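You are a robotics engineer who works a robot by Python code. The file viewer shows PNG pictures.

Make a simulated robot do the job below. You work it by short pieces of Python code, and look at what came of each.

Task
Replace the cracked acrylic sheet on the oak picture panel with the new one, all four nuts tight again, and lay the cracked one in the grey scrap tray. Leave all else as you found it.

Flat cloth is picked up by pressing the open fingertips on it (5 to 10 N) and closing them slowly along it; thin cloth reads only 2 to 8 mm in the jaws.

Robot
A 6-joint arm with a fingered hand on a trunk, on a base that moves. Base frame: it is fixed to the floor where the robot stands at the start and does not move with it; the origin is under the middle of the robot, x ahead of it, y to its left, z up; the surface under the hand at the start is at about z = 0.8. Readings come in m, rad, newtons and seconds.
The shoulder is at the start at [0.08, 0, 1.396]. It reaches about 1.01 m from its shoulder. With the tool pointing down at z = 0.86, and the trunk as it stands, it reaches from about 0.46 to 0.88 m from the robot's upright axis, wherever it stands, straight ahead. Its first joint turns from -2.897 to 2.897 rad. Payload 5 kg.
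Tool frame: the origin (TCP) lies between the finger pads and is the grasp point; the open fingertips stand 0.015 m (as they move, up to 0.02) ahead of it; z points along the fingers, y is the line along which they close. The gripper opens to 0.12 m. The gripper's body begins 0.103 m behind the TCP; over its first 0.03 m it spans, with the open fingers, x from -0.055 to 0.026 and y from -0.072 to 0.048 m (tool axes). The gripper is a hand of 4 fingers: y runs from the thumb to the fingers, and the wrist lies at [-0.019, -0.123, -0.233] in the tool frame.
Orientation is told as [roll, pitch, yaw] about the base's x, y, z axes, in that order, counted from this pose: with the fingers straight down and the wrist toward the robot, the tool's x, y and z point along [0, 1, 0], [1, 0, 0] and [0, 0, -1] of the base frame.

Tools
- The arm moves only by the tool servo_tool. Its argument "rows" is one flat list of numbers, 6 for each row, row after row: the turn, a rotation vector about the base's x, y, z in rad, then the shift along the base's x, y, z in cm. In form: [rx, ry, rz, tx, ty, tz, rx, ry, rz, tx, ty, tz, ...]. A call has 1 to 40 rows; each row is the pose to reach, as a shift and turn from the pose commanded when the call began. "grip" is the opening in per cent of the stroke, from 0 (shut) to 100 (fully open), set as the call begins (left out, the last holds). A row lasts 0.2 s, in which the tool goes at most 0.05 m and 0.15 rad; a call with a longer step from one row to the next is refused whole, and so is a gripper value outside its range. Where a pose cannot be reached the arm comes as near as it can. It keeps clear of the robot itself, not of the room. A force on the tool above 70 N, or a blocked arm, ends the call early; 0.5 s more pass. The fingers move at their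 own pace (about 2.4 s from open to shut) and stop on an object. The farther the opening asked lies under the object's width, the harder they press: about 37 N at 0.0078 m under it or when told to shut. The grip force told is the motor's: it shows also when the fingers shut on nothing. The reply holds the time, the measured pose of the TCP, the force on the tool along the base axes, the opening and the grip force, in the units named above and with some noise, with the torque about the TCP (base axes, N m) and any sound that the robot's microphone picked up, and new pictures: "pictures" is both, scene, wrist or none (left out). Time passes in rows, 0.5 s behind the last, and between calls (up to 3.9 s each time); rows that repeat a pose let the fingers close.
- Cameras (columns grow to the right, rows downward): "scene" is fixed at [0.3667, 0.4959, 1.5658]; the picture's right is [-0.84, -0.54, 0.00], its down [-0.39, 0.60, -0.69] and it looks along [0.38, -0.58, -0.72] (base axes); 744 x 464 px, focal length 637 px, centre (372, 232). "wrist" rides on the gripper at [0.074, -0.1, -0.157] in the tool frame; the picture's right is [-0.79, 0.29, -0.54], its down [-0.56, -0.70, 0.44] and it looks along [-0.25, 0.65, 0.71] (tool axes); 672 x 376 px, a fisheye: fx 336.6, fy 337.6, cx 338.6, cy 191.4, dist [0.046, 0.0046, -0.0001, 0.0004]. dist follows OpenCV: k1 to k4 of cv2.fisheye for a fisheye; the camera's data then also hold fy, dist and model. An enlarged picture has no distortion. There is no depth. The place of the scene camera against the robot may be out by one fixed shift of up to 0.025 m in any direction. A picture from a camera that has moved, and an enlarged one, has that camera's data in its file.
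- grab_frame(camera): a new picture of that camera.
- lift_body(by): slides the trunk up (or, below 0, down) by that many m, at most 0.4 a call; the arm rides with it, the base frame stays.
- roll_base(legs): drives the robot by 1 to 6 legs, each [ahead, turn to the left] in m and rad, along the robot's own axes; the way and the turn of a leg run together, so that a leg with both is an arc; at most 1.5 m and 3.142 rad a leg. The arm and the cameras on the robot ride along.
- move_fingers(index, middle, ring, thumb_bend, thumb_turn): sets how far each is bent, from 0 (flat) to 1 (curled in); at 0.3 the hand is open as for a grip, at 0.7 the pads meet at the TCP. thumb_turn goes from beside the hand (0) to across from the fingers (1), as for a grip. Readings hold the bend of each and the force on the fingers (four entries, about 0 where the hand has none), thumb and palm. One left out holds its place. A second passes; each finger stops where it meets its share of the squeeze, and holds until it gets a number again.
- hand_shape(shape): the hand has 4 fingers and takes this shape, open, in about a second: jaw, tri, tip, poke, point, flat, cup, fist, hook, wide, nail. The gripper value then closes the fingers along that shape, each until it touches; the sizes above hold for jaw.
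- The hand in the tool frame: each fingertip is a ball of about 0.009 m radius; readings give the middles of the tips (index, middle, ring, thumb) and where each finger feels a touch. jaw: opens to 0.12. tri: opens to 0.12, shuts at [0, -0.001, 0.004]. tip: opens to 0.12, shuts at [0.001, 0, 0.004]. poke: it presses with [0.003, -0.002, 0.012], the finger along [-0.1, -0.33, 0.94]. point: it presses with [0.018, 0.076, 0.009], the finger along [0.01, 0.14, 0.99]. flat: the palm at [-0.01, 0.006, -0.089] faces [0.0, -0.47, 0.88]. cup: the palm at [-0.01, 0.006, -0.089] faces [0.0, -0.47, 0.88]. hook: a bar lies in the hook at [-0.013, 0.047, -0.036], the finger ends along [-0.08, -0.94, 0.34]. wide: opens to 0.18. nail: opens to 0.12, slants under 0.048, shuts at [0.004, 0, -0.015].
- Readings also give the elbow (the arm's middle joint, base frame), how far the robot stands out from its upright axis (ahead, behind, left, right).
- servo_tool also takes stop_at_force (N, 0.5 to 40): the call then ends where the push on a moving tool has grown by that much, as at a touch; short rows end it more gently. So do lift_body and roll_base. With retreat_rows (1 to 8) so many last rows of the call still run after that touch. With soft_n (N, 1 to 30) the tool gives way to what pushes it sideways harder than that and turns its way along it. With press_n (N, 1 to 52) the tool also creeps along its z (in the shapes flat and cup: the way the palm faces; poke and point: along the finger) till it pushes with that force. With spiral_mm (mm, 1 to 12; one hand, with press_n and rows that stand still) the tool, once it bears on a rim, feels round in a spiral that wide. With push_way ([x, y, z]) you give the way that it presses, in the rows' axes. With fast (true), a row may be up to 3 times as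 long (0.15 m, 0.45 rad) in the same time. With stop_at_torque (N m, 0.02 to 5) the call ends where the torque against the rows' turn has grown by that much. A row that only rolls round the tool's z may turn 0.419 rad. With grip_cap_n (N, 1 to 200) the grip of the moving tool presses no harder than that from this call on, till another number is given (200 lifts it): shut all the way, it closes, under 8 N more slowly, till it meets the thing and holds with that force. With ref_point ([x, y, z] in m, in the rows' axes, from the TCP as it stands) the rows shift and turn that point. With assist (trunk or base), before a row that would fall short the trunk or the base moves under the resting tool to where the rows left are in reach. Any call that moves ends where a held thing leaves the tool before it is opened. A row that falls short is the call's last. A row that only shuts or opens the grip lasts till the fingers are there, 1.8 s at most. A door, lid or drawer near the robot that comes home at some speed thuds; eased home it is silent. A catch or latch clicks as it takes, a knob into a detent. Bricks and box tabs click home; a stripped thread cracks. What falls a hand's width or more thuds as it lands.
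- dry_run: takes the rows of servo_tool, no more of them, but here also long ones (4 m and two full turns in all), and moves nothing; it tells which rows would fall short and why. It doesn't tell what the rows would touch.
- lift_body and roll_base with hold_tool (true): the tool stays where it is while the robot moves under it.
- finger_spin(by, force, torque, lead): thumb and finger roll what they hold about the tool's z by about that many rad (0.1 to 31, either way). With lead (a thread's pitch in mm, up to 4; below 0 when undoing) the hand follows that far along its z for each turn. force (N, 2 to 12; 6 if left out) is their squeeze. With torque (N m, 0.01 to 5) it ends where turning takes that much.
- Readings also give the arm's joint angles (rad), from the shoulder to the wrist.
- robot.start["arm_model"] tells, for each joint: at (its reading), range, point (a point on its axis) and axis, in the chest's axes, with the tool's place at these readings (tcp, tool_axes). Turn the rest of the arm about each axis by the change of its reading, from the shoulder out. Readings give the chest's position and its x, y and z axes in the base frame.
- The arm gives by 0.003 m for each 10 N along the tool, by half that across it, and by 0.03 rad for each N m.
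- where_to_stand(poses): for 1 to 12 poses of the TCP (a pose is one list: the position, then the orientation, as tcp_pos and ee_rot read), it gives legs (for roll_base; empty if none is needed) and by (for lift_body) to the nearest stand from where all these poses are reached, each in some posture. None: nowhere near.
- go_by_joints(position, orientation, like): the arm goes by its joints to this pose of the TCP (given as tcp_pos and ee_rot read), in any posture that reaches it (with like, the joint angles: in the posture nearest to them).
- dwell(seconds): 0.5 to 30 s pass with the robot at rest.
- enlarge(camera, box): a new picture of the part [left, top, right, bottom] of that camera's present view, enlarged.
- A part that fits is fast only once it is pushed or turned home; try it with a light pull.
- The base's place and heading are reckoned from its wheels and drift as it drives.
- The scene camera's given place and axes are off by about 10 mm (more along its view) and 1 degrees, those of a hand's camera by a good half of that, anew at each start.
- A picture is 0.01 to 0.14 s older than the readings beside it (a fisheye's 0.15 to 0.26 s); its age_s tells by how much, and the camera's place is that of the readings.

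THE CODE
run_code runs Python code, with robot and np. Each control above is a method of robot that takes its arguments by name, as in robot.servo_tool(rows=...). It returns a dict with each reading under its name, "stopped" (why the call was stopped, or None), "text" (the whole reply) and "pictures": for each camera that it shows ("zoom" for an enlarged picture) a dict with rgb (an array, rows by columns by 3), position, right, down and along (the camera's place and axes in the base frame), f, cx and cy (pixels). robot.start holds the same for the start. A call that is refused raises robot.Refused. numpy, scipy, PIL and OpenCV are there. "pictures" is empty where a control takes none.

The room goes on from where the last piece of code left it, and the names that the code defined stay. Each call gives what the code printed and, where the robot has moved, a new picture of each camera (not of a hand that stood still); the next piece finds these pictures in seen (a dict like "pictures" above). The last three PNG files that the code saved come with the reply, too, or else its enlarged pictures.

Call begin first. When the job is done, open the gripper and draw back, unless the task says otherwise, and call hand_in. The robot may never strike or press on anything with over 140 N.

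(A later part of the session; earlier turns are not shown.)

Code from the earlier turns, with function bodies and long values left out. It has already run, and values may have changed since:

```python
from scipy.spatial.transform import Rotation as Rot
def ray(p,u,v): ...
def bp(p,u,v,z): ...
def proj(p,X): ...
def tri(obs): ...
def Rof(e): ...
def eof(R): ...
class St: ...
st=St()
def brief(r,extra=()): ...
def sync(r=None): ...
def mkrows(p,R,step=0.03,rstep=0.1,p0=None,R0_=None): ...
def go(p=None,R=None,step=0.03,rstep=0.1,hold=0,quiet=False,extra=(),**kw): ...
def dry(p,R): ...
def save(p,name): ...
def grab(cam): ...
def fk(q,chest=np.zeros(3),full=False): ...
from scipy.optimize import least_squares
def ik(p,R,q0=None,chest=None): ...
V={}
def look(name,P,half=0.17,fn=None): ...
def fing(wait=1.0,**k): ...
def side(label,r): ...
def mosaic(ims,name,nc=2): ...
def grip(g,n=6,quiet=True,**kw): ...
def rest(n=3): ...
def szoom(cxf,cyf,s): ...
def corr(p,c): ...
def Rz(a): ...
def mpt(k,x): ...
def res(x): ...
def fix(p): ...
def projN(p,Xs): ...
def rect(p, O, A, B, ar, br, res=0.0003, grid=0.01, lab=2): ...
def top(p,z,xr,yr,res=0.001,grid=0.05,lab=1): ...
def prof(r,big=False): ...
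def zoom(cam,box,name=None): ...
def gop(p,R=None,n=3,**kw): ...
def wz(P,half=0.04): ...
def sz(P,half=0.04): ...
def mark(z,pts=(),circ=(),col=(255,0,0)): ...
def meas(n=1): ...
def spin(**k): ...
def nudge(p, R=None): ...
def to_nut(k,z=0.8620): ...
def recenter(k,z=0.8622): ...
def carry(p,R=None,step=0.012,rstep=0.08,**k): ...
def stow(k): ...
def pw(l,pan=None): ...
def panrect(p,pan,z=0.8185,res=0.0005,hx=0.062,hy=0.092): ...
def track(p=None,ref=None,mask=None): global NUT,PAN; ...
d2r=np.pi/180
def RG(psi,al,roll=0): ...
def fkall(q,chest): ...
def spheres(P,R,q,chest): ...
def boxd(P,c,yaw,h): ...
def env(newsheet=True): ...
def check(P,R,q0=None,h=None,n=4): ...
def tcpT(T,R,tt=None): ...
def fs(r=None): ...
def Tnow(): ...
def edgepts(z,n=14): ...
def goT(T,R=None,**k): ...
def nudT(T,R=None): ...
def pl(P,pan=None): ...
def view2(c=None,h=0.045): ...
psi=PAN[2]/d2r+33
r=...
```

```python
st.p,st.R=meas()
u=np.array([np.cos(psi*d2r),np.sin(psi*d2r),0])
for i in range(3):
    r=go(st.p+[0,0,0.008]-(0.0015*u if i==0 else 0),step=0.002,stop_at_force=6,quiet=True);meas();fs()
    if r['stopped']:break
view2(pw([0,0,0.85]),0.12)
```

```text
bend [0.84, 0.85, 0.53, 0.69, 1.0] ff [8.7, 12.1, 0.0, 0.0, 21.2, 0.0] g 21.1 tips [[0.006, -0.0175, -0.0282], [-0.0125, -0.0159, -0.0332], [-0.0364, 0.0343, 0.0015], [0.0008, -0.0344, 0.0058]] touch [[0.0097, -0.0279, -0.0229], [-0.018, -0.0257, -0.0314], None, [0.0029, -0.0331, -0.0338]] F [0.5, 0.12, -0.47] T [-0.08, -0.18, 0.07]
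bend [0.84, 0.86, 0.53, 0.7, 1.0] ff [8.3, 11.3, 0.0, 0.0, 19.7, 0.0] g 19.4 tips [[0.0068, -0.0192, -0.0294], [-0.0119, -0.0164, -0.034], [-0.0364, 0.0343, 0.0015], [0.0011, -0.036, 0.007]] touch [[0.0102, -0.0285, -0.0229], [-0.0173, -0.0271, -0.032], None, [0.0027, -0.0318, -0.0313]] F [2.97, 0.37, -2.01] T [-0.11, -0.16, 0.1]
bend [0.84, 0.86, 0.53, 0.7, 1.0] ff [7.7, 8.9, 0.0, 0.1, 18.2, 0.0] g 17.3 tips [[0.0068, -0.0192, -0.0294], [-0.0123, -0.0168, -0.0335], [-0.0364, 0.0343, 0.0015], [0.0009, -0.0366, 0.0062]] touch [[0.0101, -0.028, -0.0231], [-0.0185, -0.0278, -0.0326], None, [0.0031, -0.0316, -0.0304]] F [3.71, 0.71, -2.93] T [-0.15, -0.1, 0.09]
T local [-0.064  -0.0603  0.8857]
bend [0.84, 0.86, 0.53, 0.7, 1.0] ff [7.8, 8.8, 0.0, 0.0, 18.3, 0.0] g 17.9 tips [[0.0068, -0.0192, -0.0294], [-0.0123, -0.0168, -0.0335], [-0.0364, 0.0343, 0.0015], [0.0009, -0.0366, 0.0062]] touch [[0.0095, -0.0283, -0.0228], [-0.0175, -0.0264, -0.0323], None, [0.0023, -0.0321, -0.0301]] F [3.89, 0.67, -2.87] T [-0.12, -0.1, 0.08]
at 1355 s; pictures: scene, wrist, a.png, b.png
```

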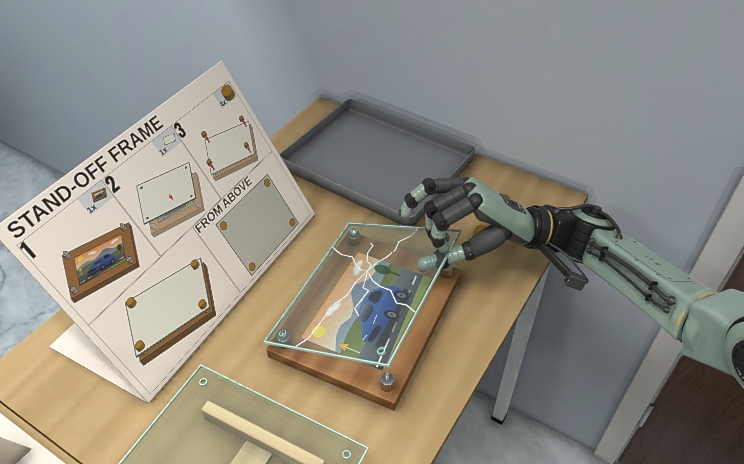

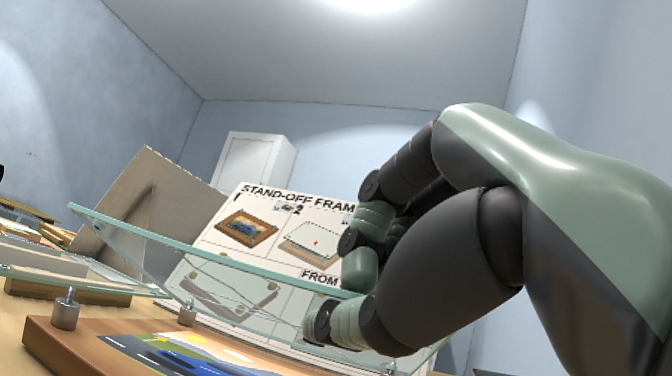

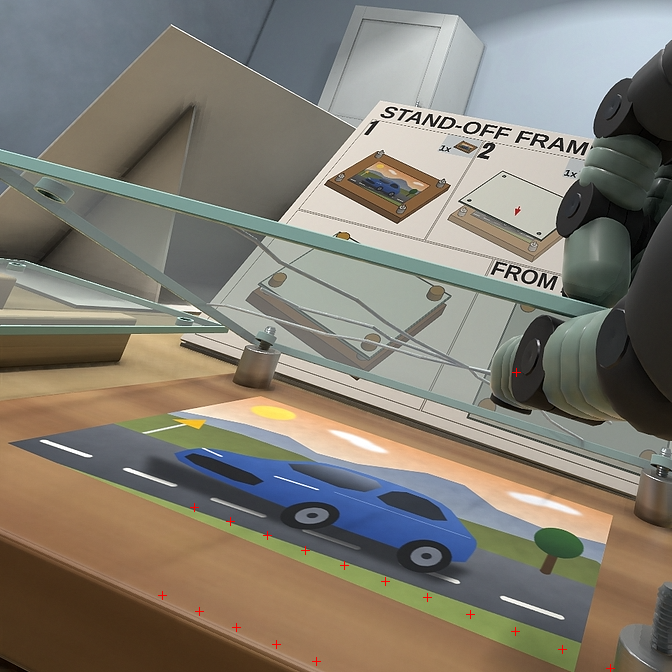

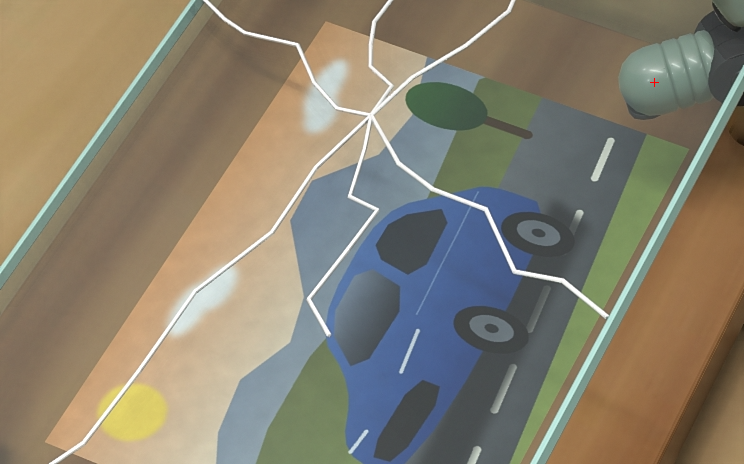

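```python
KT=np.array([0,-0.032,-0.025])
def mom():
    rs=[robot.dwell(seconds=0.5) for i in range(3)];st.last=r=rs[-1]
    F=np.mean([x['mean force'] for x in rs],0);T=np.mean([x['wrist_torque'] for x in rs],0);R=Rof(r['ee_rot'])
    f=R[:,2].copy();f[2]=0;f/=np.linalg.norm(f);B=np.c_[f,np.cross([0,0,1],f),[0,0,1]]
    Tk=T+np.cross(-R@KT,F);print('F',F.round(2),'F(u,l,z)',(B.T@F).round(2),'Tk(u,l,z)',(B.T@Tk).round(3),'ff',r['finger forces'],'touch',r.get('touch'));return F
def turn(R,pivot=None,shift=(0,0,0),**k):
    pv=KT if pivot is None else pivot
    K=st.p+st.R@pv+np.array(shift);k.setdefault('step',0.002);k.setdefault('rstep',0.02)
    return go(K-R@pv,R,**k)
mom();st.p,st.R=meas()
go(st.p+[0.003,0.0005,0],step=0.002,quiet=True);mom()
turn(RG(psi,16,17),quiet=True);mom()
mark(wz(pw([0,0,0.85]),0.12)).save('a.png');mark(sz(pw([0,0,0.85]),0.15)).save('b.png')
check(st.p,st.R)
```

```text
F [ 3.93  0.71 -2.85] F(u,l,z) [ 3.22 -2.37 -2.85] Tk(u,l,z) [-0.087  0.186  0.037] ff [7.8, 8.9, 0.0, 0.0, 18.1, 0.1] touch [[0.0113, -0.028, -0.0237], [-0.0183, -0.0267, -0.0325], None, [0.003, -0.0317, -0.0294]]
F [-1.71  0.61 -1.19] F(u,l,z) [-0.73  1.66 -1.19] Tk(u,l,z) [-0.101  0.191  0.07 ] ff [8.3, 8.7, 0.0, 0.0, 18.7, 0.0] touch [[0.0102, -0.0284, -0.0232], [-0.0169, -0.0267, -0.0332], None, [0.0025, -0.0316, -0.0308]]
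F [-0.09  0.37 -2.36] F(u,l,z) [ 0.19  0.32 -2.36] Tk(u,l,z) [-0.023  0.276  0.022] ff [11.4, 6.6, 0.0, 0.0, 20.4, 0.0] touch [[0.0114, -0.0282, -0.0248], [-0.0169, -0.0282, -0.0383], None, [0.0034, -0.0322, -0.0244]]
q [ 0.6   0.22  0.    1.02 -1.11  1.37  1.44] err 0.0000 margin 0.64 [(21, 'j5b', 'table'), (36, 'thIP', 'postNR'), (37, 'thMCP', 'postNR'), (48, 'j6', 'table')]
at 1362 s; pictures: scene, wrist, a.png, b.png
```

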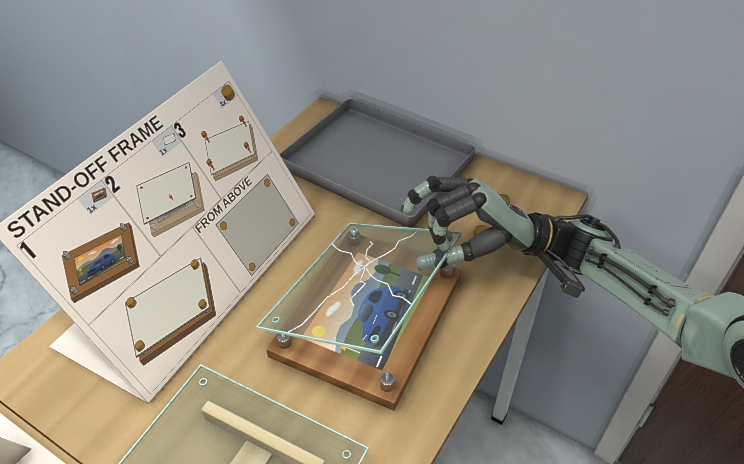

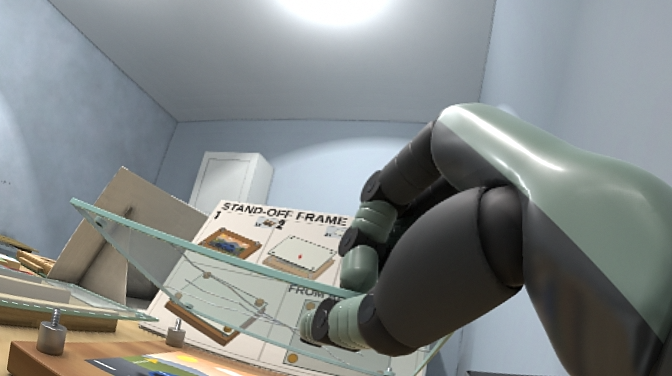

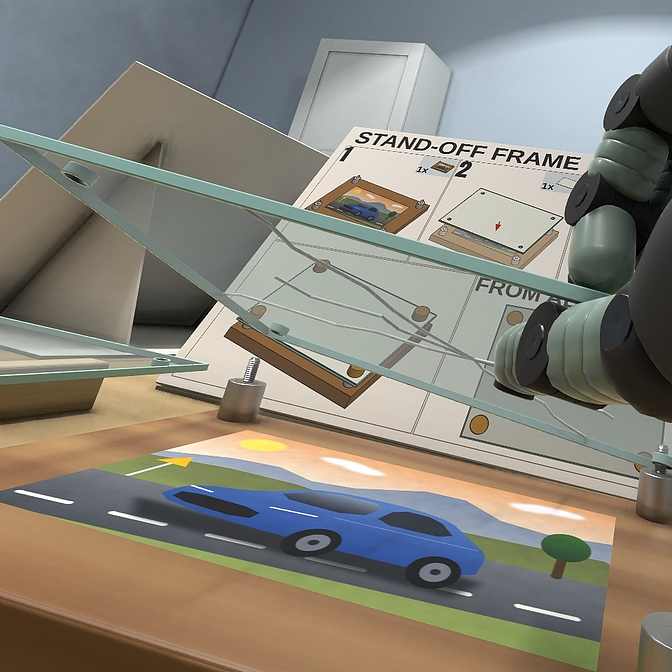

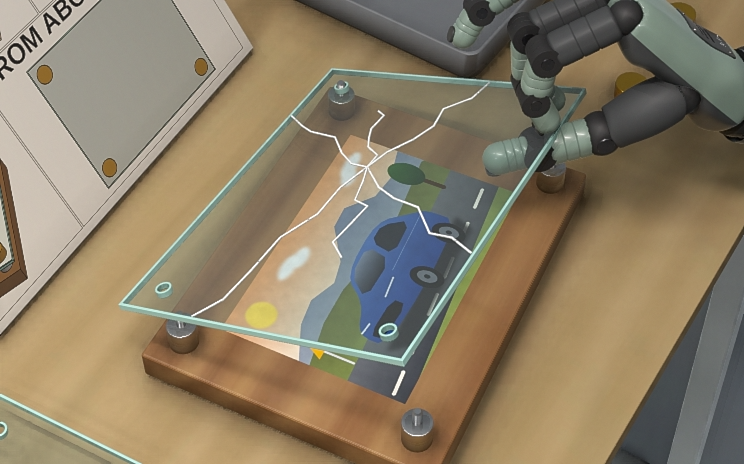

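```python
r=go(st.p+[0,0,0.016],step=0.002,stop_at_force=3,quiet=True);mom()
if not r['stopped']:
    r=go(st.p+[0,0,0.016],step=0.003,stop_at_force=3,quiet=True);mom()
z1=wz(pw([0,0,0.88]),0.15);z2=sz(pw([0,0,0.88]),0.15);save(z1,'a.png');save(z2,'b.png')
mom()
```

```text
F [ 0.02  0.   -2.67] F(u,l,z) [ 0.02 -0.02 -2.67] Tk(u,l,z) [-0.003  0.301 -0.017] ff [11.5, 6.4, 0.1, 0.1, 20.2, 0.0] touch [[0.0113, -0.0282, -0.0256], [-0.0167, -0.029, -0.0382], None, [0.003, -0.0321, -0.025]]
F [ 0.13  0.03 -2.48] F(u,l,z) [ 0.11 -0.07 -2.48] Tk(u,l,z) [-0.006  0.285 -0.011] ff [11.6, 6.4, 0.0, 0.1, 20.2, 0.0] touch [[0.0108, -0.028, -0.0247], [-0.0174, -0.0299, -0.0383], None, [0.0027, -0.0318, -0.0265]]
F [ 0.23  0.1  -2.39] F(u,l,z) [ 0.24 -0.09 -2.39] Tk(u,l,z) [-0.013  0.293  0.023] ff [11.6, 6.4, 0.1, 0.0, 20.2, 0.0] touch [[0.0106, -0.0283, -0.0242], [-0.0171, -0.0286, -0.0374], None, [0.0032, -0.0323, -0.0261]]
at 1370 s; pictures: scene, wrist, a.png, b.png
```

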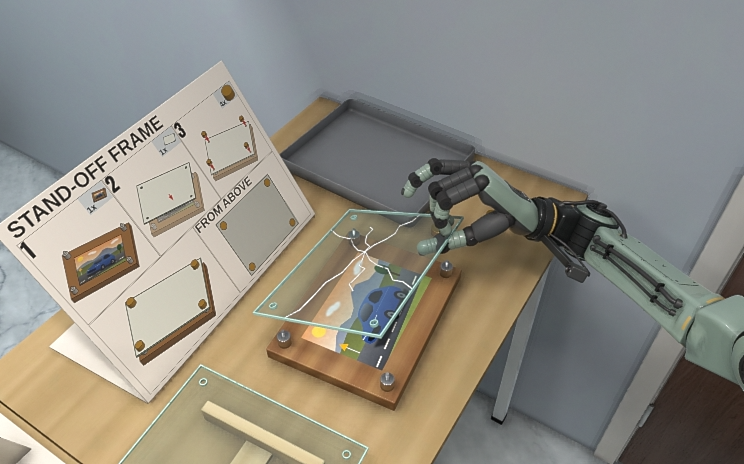

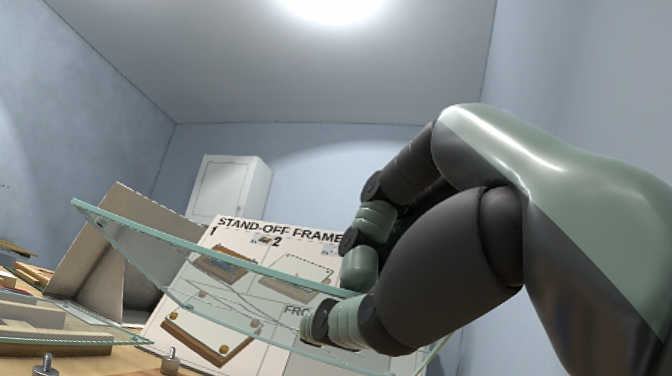

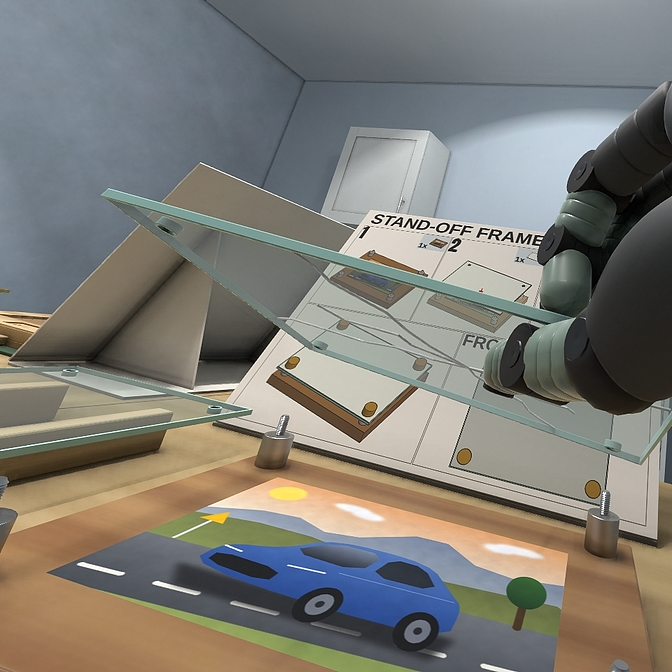

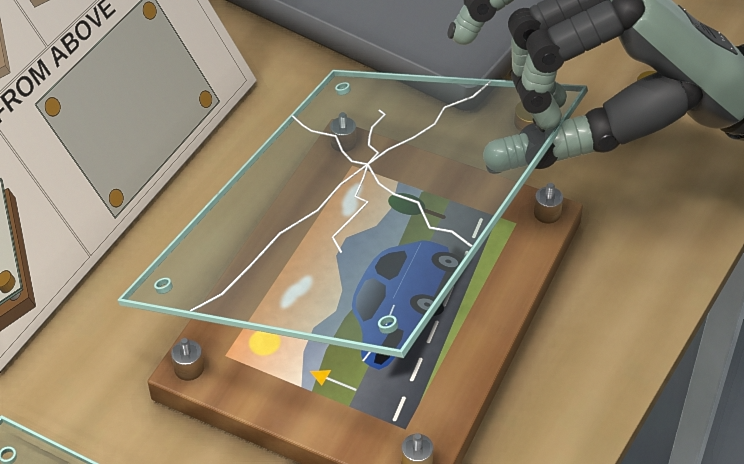

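```python
def sloc(k):
    sx=1 if k[1]=='F' else -1;sy=1 if k[2]=='L' else -1
    return np.array({'h':[.08*sx,.11*sy,0],'c':[.1*sx,.13*sy,0.002],'m':[.1*sx,.13*sy,0],'t':[.08*sx,.11*sy,0.002]}[k[0]])
def fitsheet(obs,c0,R0_):
    def f(x):
        R=Rot.from_rotvec(x[3:]).as_matrix()@R0_;o=[]
        for p,d in obs:
            q=fix(p)
            for k,uv in d.items():
                Xw=x[:3]+R@sloc(k);o+=list((proj(q,Xw)-uv)*np.linalg.norm(Xw-q['position'])/q['f']*1000)
        return o
    s=least_squares(f,np.r_[c0,0,0,0],loss='soft_l1');R=Rot.from_rotvec(s.x[3:]).as_matrix()@R0_
    print('sheet',s.x[:3],Rot.from_matrix(R).as_euler('xyz',degrees=True),'rms',np.sqrt(np.mean(s.fun**2)).round(2));return s.x[:3],R
c,Rs=fitsheet([(z2,{'hFR':(342.5,88),'hFL':(162.5,285),'hNL':(387.5,323),'cFR':(333,70),'cNR':(588,86),'cNL':(402,351),'cFL':(118,299)}),(z1,{'mNL':(103,192),'hNL':(169,224),'hFL':(319,344),'hFR':(614,445),'mFR':(640,462)})],[0.67,0,0.9],Rz(0.1))
P,R=meas();st.p,st.R=P,R
def setheld(c,Rs):
    st.hc=st.mR.T@(c-st.mP);st.hR=st.mR.T@Rs;print('in hand',st.hc,'normal',st.hR[:,2],'beta',np.degrees(np.arctan2(-st.hR[2,2],st.hR[1,2])),'roll',np.degrees(np.arcsin(st.hR[0,2])))
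setheld(c,Rs)
def toolfor(c,Rs):
    R=Rs@st.hR.T;return np.array(c)-R@st.hc,R
def corners(c,Rs): return {k:np.array(c)+Rs@sloc('m'+k) for k in ('NL','NR','FL','FR')}
print(corners(c,Rs))
zt=sz([0.857,-0.32,0.81],0.17);save(zt,'a.png')
w=V['tray1'];rect(w,[0,0,0.825],[0,1,0],[1,0,0],(-0.15,-0.5),(1.05,0.65),0.0005,0.02).save('b.png')
rect(zt,[0,0,0.825],[0,1,0],[1,0,0],(-0.15,-0.5),(1.05,0.65),0.0005,0.02).save('c.png')
```

```text
sheet [ 0.6779 -0.0038  0.9159] [ 6.1982 18.7576  6.2125] rms 0.84
in hand [ 0.0111 -0.0201  0.0946] normal [ 0.0222  0.9967 -0.0786] beta 4.50993352627758 roll 1.273237433236832
{'NL': array([0.5742, 0.115 , 0.9613]), 'NR': array([ 0.5932, -0.143 ,  0.9348]), 'FL': array([0.7625, 0.1355, 0.897 ]), 'FR': array([ 0.7815, -0.1225,  0.8704])}
at 1371 s; pictures: scene, wrist, a.png, b.png, c.png
```

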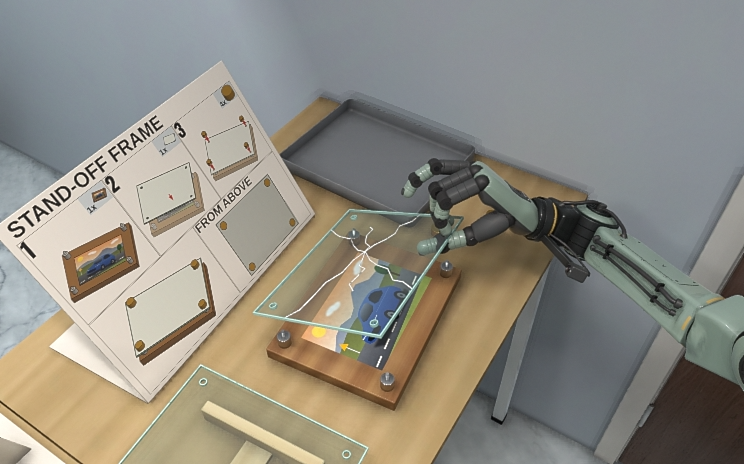

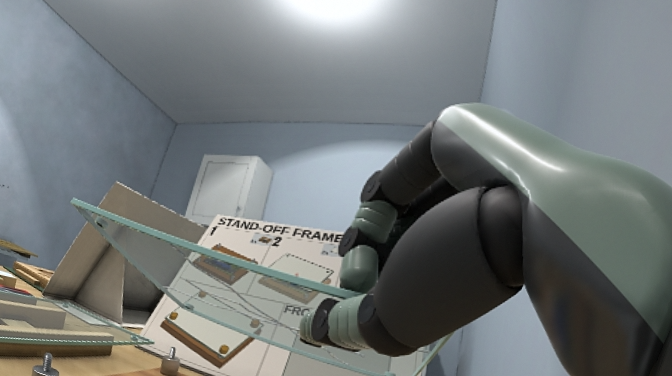

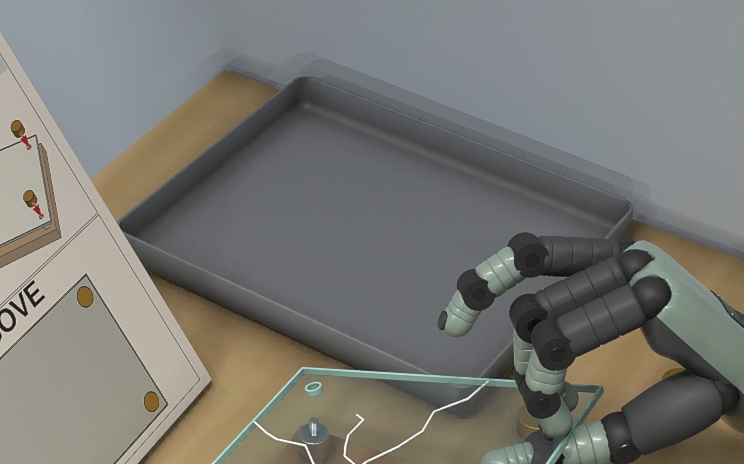

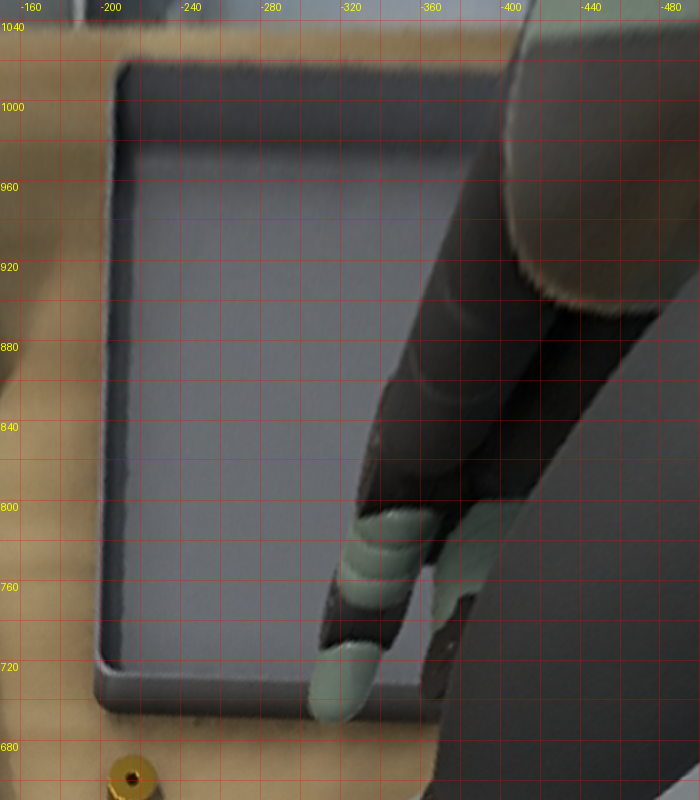

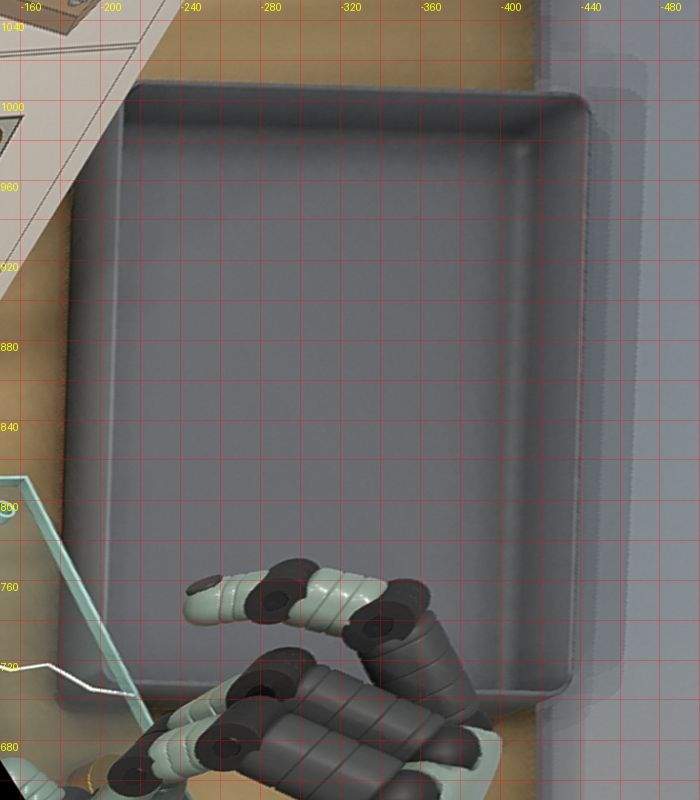

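```python
def RS(yaw,tilt=0,roll=0): return Rot.from_euler('xyz',[roll,tilt,yaw],degrees=True).as_matrix()
def sheetclear(c,Rs,skip=()):
    L=[]
    pts=[np.array(c)+Rs@[a,b,0] for a in np.linspace(-.1,.1,9) for b in np.linspace(-.13,.13,11)]
    for b,(bc,yw,hh) in env().items():
        if b not in skip: L.append((round(min(boxd(p,bc,yw,np.array(hh)) for p in pts)*1000),b))
    return sorted(L)[:3]
TY=-91.6
def traypose(tilt,dz=0,gap=0.008):
    Rs=RS(TY,tilt);e=np.array([0.856,-0.320,0.8055+dz])+RS(TY)@[0.1145-gap,0,0];return e-Rs@[0.1,0,0],Rs
WP=[([0.67,-0.03,0.925],RS(3,19)),([0.69,-0.12,0.925],RS(-20,19)),([0.70,-0.21,0.925],RS(-45,19)),([0.70,-0.25,0.925],RS(-70,19)),([0.72,-0.30,0.925],RS(TY,22)),traypose(33,0.045,0.015),traypose(33),traypose(30),traypose(27)]
q=st.last['joint angles']
for c_,R_ in WP:
    P_,Rt=toolfor(c_,R_);print(np.array(c_),sheetclear(c_,R_));q=check(P_,Rt,q)
```

```text
[ 0.67  -0.03   0.925] [(38, 'postFR'), (41, 'postFL'), (68, 'panel')]
q [ 0.66  0.15  0.    1.31 -1.24  1.31  1.61] err 0.0000 margin 0.69 [(81, 'thIP', 'postNR'), (84, 'j5b', 'table'), (91, 'thMCP', 'postNR'), (110, 'thIP', 'panel')]
[ 0.69  -0.12   0.925] [(42, 'card'), (44, 'postFR'), (67, 'tray')]
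q [ 0.7   0.    0.    1.49 -1.16  0.96  1.49] err 0.0000 margin 1.05 [(87, 'thIP', 'postNR'), (106, 'thMCP', 'postNR'), (112, 'thIP', 'panel'), (114, 'j5b', 'table')]
[ 0.7   -0.21   0.925] [(38, 'card'), (67, 'tray'), (74, 'postFR')]
q [ 0.59 -0.11  0.    1.61 -0.76  0.5   1.03] err 0.0000 margin 0.96 [(107, 'thIP', 'postNR'), (117, 'thMCP', 'postNR'), (123, 'j5b', 'table'), (124, 'thIP', 'nuts')]
[ 0.7   -0.25   0.925] [(67, 'tray'), (67, 'wall'), (68, 'card')]
q [ 0.25 -0.11  0.    1.61  0.85  0.55 -0.67] err 0.0000 margin 0.95 [(99, 'thMCP', 'postNR'), (101, 'thIP', 'postNR'), (102, 'j5a', 'table'), (115, 'j6', 'table')]
[ 0.72  -0.3    0.925] [(54, 'wall'), (63, 'tray'), (68, 'card')]
q [ 0.08  0.12  0.    1.4   1.24  1.02 -1.09] err 0.0000 margin 0.99 [(84, 'j5a', 'panel'), (85, 'j5a', 'table'), (91, 'flange', 'postNR'), (91, 'j6', 'postNR')]
[ 0.8556 -0.3356  0.905 ] [(25, 'tray'), (27, 'wall'), (51, 'table')]
q [ 0.14  0.51  0.    0.9   1.36  0.96 -0.96] err 0.0000 margin 0.86 [(66, 'j5a', 'postNR'), (88, 'fore6', 'postNR'), (89, 'j5a', 'panel'), (93, 'cam', 'card')]
[ 0.8554 -0.3426  0.86  ] [(-6, 'tray'), (5, 'table'), (20, 'wall')]
q [ 0.15  0.59  0.    0.61  1.22  1.01 -0.72] err 0.0000 margin 0.58 [(22, 'j5a', 'postNR'), (46, 'j5a', 'panel'), (54, 'fore6', 'postNR'), (60, 'j6', 'postNR')]
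[ 0.8554 -0.3399  0.8555] [(-7, 'tray'), (5, 'table'), (20, 'wall')]
q [ 0.14  0.66  0.    0.42  1.12  1.09 -0.6 ] err 0.0000 margin 0.39 [(10, 'j5a', 'postNR'), (30, 'j5a', 'panel'), (46, 'fore6', 'postNR'), (48, 'j6', 'postNR')]
[ 0.8555 -0.3374  0.8509] [(-8, 'tray'), (5, 'table'), (20, 'wall')]
q [ 0.13  0.74  0.    0.21  1.03  1.17 -0.48] err 0.0057 margin 0.17 [(3, 'j5a', 'postNR'), (20, 'j5a', 'panel'), (32, 'cam', 'postFR'), (37, 'j6', 'postNR')]
at 1371 s; pictures: none, as the robot has not moved
```

```python
def gos(c,Rs,step=0.008,rstep=0.035,**k):
    P_,Rt=toolfor(c,Rs);r=go(P_,Rt,step=step,rstep=rstep,quiet=True,**k)
    if 'out of reach' in r['text']: print(r['text']);raise RuntimeError('reach')
    return r
for c_,R_ in [([0.67,-0.03,0.928],RS(3,19)),([0.68,-0.12,0.928],RS(-20,19)),([0.69,-0.21,0.925],RS(-45,19)),([0.70,-0.25,0.925],RS(-70,19)),([0.72,-0.30,0.925],RS(TY,22))]:
    r=gos(c_,R_,stop_at_force=5);print(r['joint angles'],r['finger forces'],r['ft_force'])
    if r['stopped']:break
mom();P,R=meas()
def held(): return st.mP+st.mR@st.hc,st.mR@st.hR
def drawsheet(z,c,Rs,extra=()):
    pts=[c+Rs@sloc(a+k) for a in 'hc' for k in ('NL','NR','FL','FR')];return mark(z,pts+list(extra))
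c,Rs=held();z1=wz(c,0.16);z2=sz(c,0.16);drawsheet(z1,c,Rs).save('a.png');drawsheet(z2,c,Rs).save('b.png')
```

```text
[0.668, 0.154, 0.0, 1.323, -1.239, 1.314, 1.618] [11.7, 6.2, 0.0, 0.1, 20.3, 0.0] [-0.4, -0.7, -2.9]
[0.719, -0.01, 0.0, 1.513, -1.159, 0.981, 1.508] [11.5, 6.4, 0.1, 0.0, 20.1, 0.0] [1.0, -0.3, -2.2]
[0.607, -0.12, 0.0, 1.621, -0.778, 0.522, 1.054] [11.5, 6.2, 0.0, 0.0, 20.1, 0.0] [0.7, -0.5, -2.3]
[0.257, -0.112, 0.0, 1.616, 0.824, 0.545, -0.646] [11.6, 6.2, 0.1, 0.1, 20.2, 0.0] [0.1, -0.6, -2.4]
[0.08, 0.115, 0.0, 1.401, 1.234, 1.012, -1.087] [11.6, 6.2, 0.0, 0.0, 19.9, 0.1] [-1.2, -0.5, -3.5]
F [ 0.26  0.1  -2.45] F(u,l,z) [ 0.08  0.26 -2.45] Tk(u,l,z) [-0.027  0.283  0.003] ff [11.6, 6.1, 0.0, 0.1, 20.0, 0.0] touch [[0.0122, -0.0288, -0.0255], [-0.0175, -0.0276, -0.0367], None, [0.0031, -0.0324, -0.0276]]
at 1387 s; pictures: scene, wrist, a.png, b.png
```

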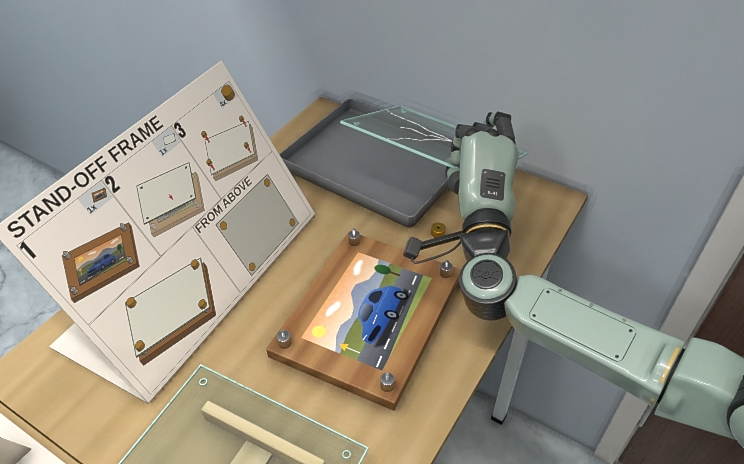

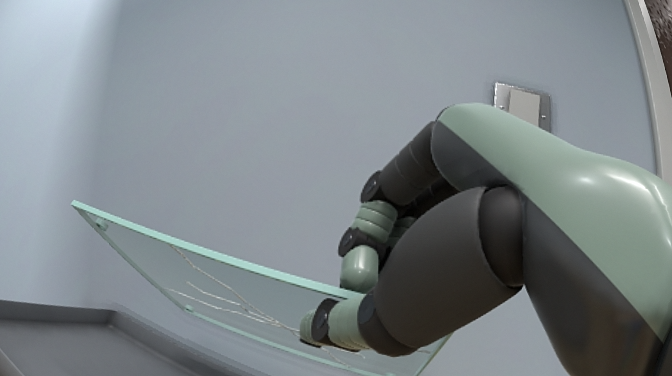

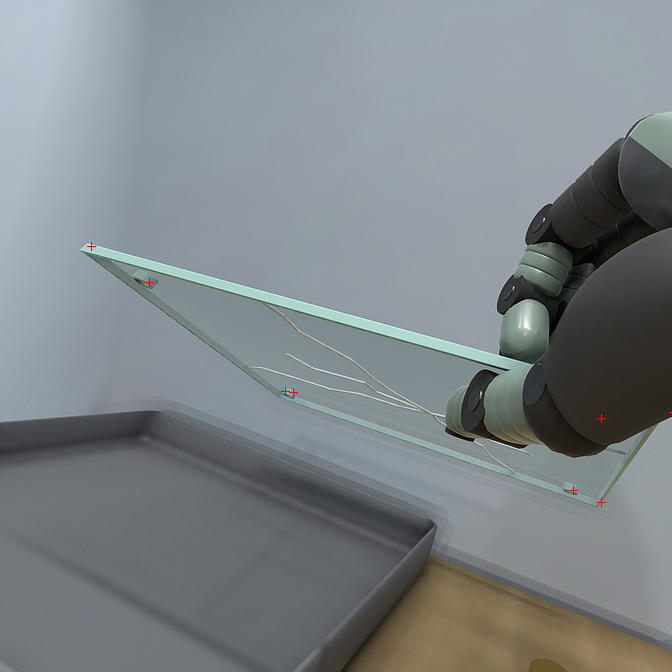

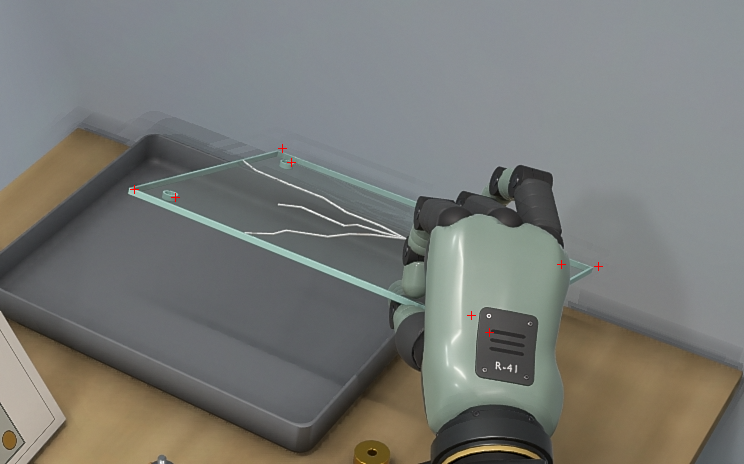

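```python
c,Rs=fitsheet([(z2,{'hNL':(169.5,196),'hFL':(287,164),'cNL':(129,188),'cFL':(281,151),'cFR':(596,267)}),(z1,{'mNL':(81,248),'hNL':(145,280),'hFL':(289,393),'hFR':(570,490),'mFR':(598,505)})],c,Rs);setheld(c,Rs)
for c_,R_ in [([0.80,-0.315,0.925],RS(TY,28)),traypose(36,0.045,0.018),traypose(36,0.012,0.012)]:
    r=gos(c_,R_,step=0.005,stop_at_force=3);print(r['joint angles'],r['finger forces'],r['ft_force'])
    if r['stopped']:break
mom();meas();c,Rs=held();print(corners(c,Rs));z1=wz(c,0.17);z2=sz(c,0.16);drawsheet(z1,c,Rs).save('a.png');drawsheet(z2,c,Rs).save('b.png')
```

```text
sheet [ 0.7223 -0.298   0.927 ] [ -0.4674  21.9425 -92.0365] rms 0.61
in hand [ 0.0148 -0.0203  0.0951] normal [ 0.0202  0.9974 -0.0685] beta 3.9286762255516376 roll 1.158214308565449
[0.108, 0.316, 0.0, 1.192, 1.311, 0.983, -1.056] [11.6, 6.1, 0.0, 0.0, 19.9, 0.1] [-0.4, -1.3, -2.6]
[0.154, 0.483, 0.0, 0.986, 1.426, 0.927, -1.016] [11.8, 6.2, 0.0, 0.1, 19.7, 0.1] [1.0, 0.9, -1.8]
[0.162, 0.52, 0.0, 0.819, 1.326, 0.942, -0.853] [11.7, 6.1, 0.0, 0.0, 19.8, 0.1] [0.3, -0.2, -2.0]
F [-0.05 -0.03 -2.51] F(u,l,z) [-0.02 -0.06 -2.51] Tk(u,l,z) [-0.021  0.262  0.011] ff [11.8, 6.2, 0.0, 0.0, 19.8, 0.1] touch [[0.0122, -0.028, -0.0247], [-0.0163, -0.0289, -0.0373], None, [0.0037, -0.0318, -0.0275]]
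{'NL': array([ 0.9874, -0.2644,  0.9376]), 'NR': array([ 0.7274, -0.2581,  0.9363]), 'FL': array([ 0.984 , -0.4269,  0.821 ]), 'FR': array([ 0.724 , -0.4206,  0.8198])}
at 1398 s; pictures: scene, wrist, a.png, b.png
```

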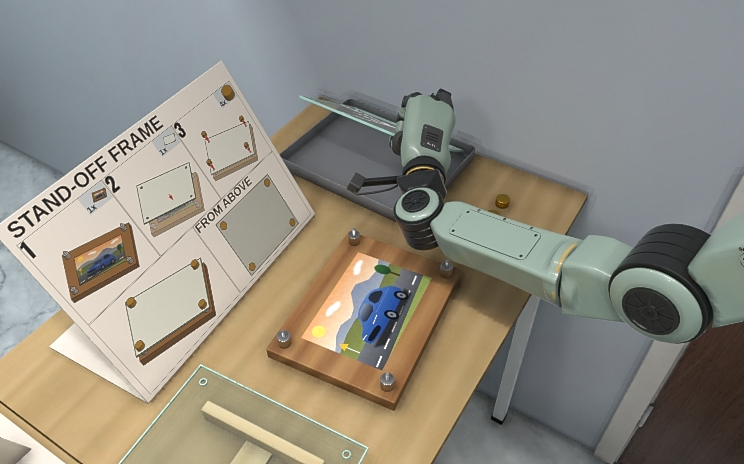

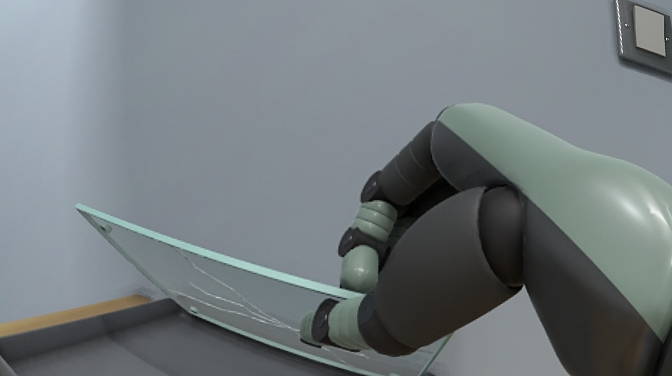

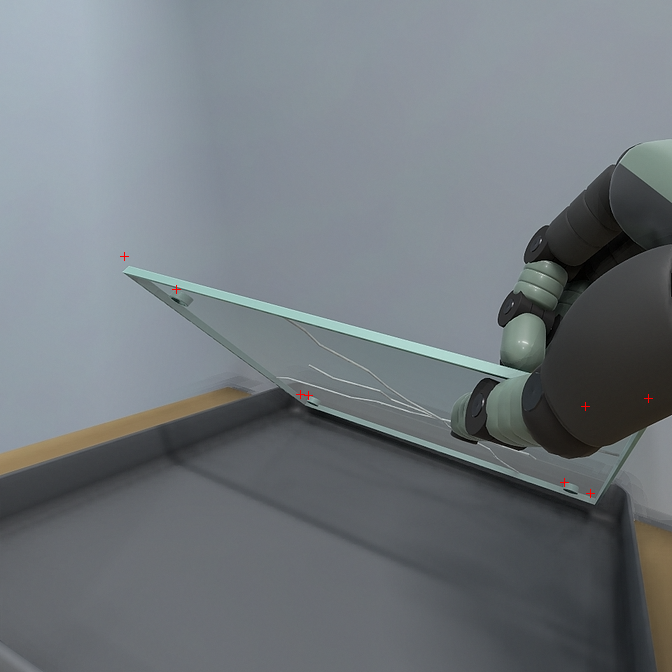

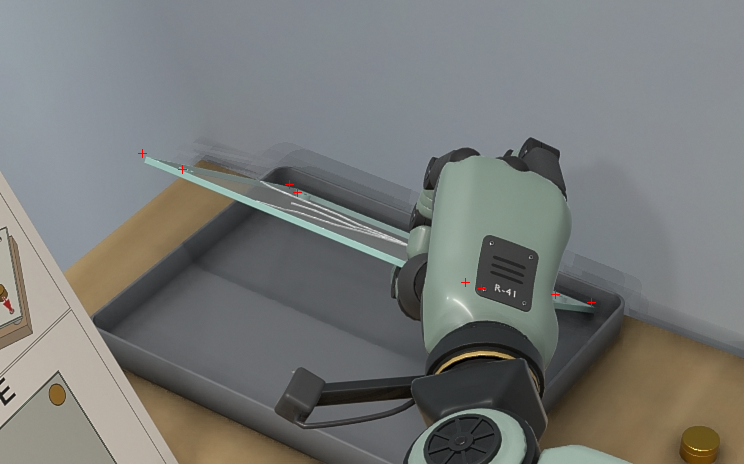

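```python
c,Rs=fitsheet([(z2,{'cNL':(145,157),'cFR':(595,307)}),(z1,{'mNL':(123,269),'hNL':(180,299),'hFL':(310,400),'hFR':(571,488),'mFR':(596,502)})],c,Rs);setheld(c,Rs);print(corners(c,Rs))
st.p,st.R=st.mP,st.mR
c_,R_=traypose(36,0.006,0.012);gos(c_,R_,step=0.002,rstep=0.02,stop_at_force=2);mom()
for i in range(4):
    r=go(st.p+[0,0,-0.004],step=0.002,quiet=True);F=mom()
    if F[2]>-1.3:break
meas();c,Rs=held();print(corners(c,Rs));z1=wz(c,0.17);z2=sz(c,0.16);drawsheet(z1,c,Rs).save('a.png');drawsheet(z2,c,Rs).save('b.png');check(st.mP,st.mR)
```

```text
sheet [ 0.8537 -0.3423  0.876 ] [ -0.4671  35.4297 -92.6301] rms 0.96
in hand [ 0.0123 -0.0226  0.0951] normal [ 0.022   0.9972 -0.0716] beta 4.108355855210102 roll 1.260125968518575
{'NL': array([ 0.9873, -0.2662,  0.9331]), 'NR': array([ 0.7275, -0.2555,  0.9348]), 'FL': array([ 0.9798, -0.429 ,  0.8172]), 'FR': array([ 0.72  , -0.4183,  0.8189])}
F [-0.33  0.2  -2.41] F(u,l,z) [-0.37 -0.09 -2.41] Tk(u,l,z) [-0.012  0.271 -0.012] ff [11.9, 6.1, 0.1, 0.0, 19.8, 0.0] touch [[0.0121, -0.0281, -0.024], [-0.0173, -0.029, -0.0371], None, [0.0026, -0.0331, -0.0282]]
F [ 0.09 -0.05 -2.38] F(u,l,z) [ 0.1   0.03 -2.38] Tk(u,l,z) [-0.016  0.264  0.006] ff [12.0, 6.0, 0.1, 0.0, 19.6, 0.1] touch [[0.0112, -0.0282, -0.0247], [-0.0169, -0.0295, -0.0373], None, [0.0025, -0.0325, -0.0282]]
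F [ 0.1   0.14 -1.81] F(u,l,z) [-0.02  0.17 -1.81] Tk(u,l,z) [-0.053  0.19   0.006] ff [11.4, 7.1, 0.0, 0.0, 20.1, 0.0] touch [[0.0112, -0.0287, -0.025], [-0.0166, -0.0274, -0.0378], None, [0.0037, -0.032, -0.0304]]
F [-0.06  0.28 -1.02] F(u,l,z) [-0.24  0.15 -1.02] Tk(u,l,z) [-0.145  0.131  0.065] ff [11.6, 12.4, 0.0, 0.0, 24.8, 0.0] touch [[0.0115, -0.0288, -0.0266], [-0.0175, -0.0283, -0.0352], None, [0.0038, -0.0322, -0.0334]]
{'NL': array([ 0.9874, -0.264 ,  0.9171]), 'NR': array([ 0.7275, -0.2556,  0.9174]), 'FL': array([ 0.982 , -0.4258,  0.7996]), 'FR': array([ 0.7221, -0.4174,  0.8   ])}
q [ 0.16  0.55  0.    0.72  1.28  0.95 -0.76] err 0.0000 margin 0.69 [(26, 'j5a', 'postNR'), (53, 'j5a', 'panel'), (58, 'fore6', 'postNR'), (61, 'j6', 'postNR')]
at 1408 s; pictures: scene, wrist, a.png, b.png
```

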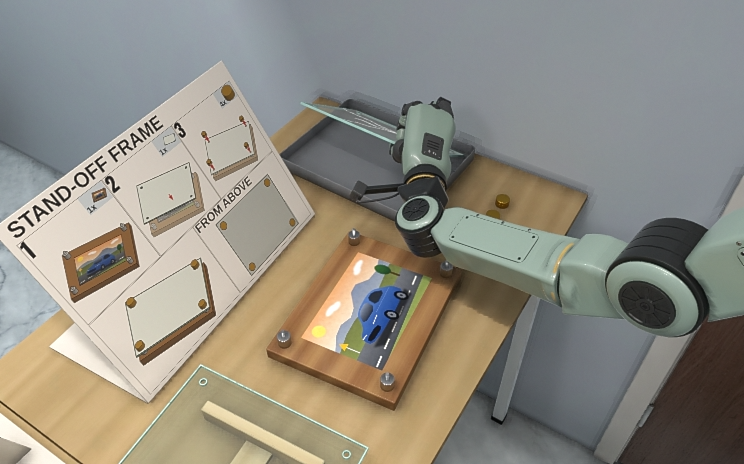

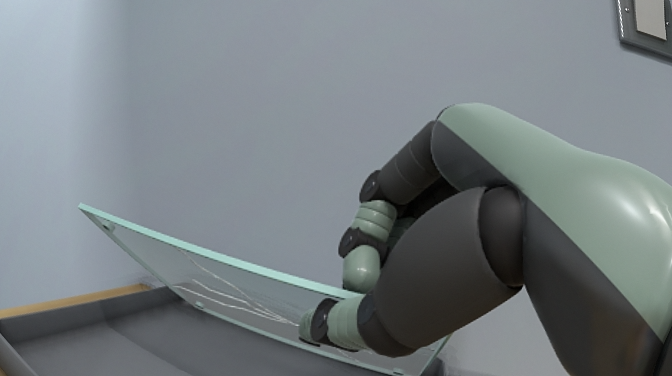

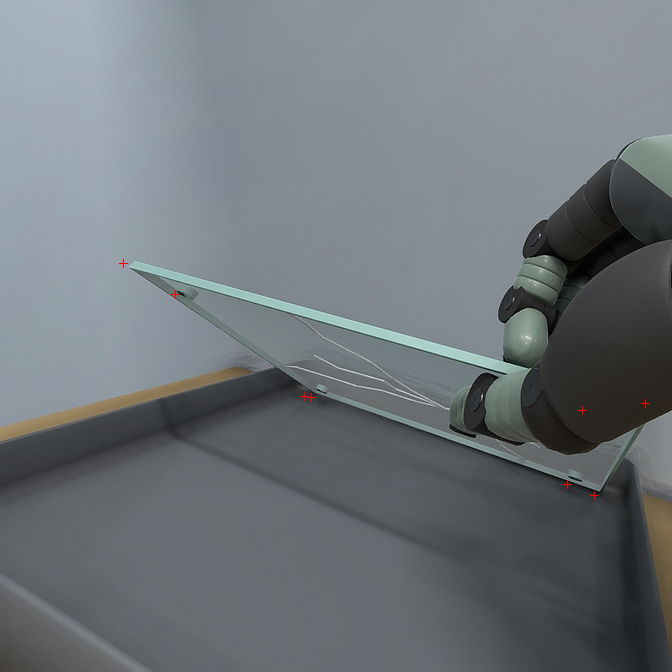

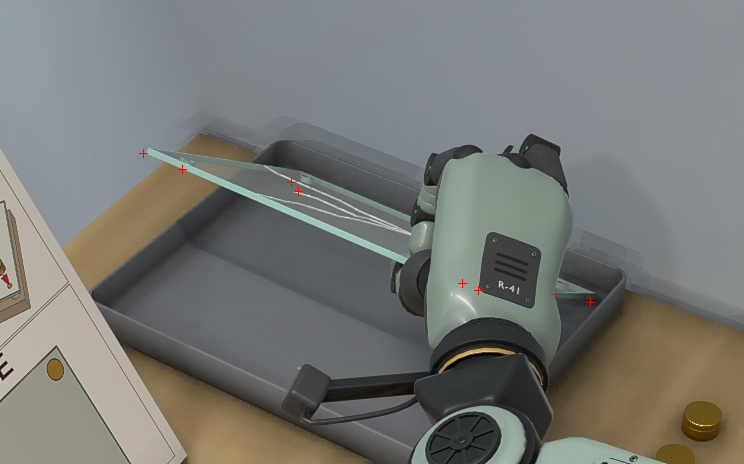

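```python
r=grip(40,10);fs(r)
r=grip(40,8);fs(r)
meas();z1=wz(c,0.17);z2=sz(c,0.16);save(z1,'a.png');save(z2,'b.png')
```

```text
bend [0.54, 0.54, 0.54, 0.54, 1.0] ff [0.1, 0.0, 0.0, 0.1, 1.1, 0.0] g 0.0 tips [[0.0074, 0.0331, 0.0048], [-0.0151, 0.033, 0.0046], [-0.0349, 0.034, -0.0004], [-0.0002, -0.0352, 0.0039]] touch [None, None, None, [0.0004, -0.0257, 0.0036]] F [0.03, 0.29, -1.3] T [-0.01, 0.02, 0.04]
bend [0.54, 0.54, 0.54, 0.54, 1.0] ff [0.0, 0.1, 0.0, 0.0, 1.2, 0.0] g 0.1 tips [[0.0074, 0.0331, 0.0048], [-0.0151, 0.033, 0.0046], [-0.0349, 0.034, -0.0004], [-0.0001, -0.034, 0.0041]] touch [None, None, None, [-0.0004, -0.0251, 0.0027]] F [-0.28, 0.79, -1.11] T [0.0, 0.0, 0.0]
at 1414 s; pictures: scene, wrist, a.png, b.png
```

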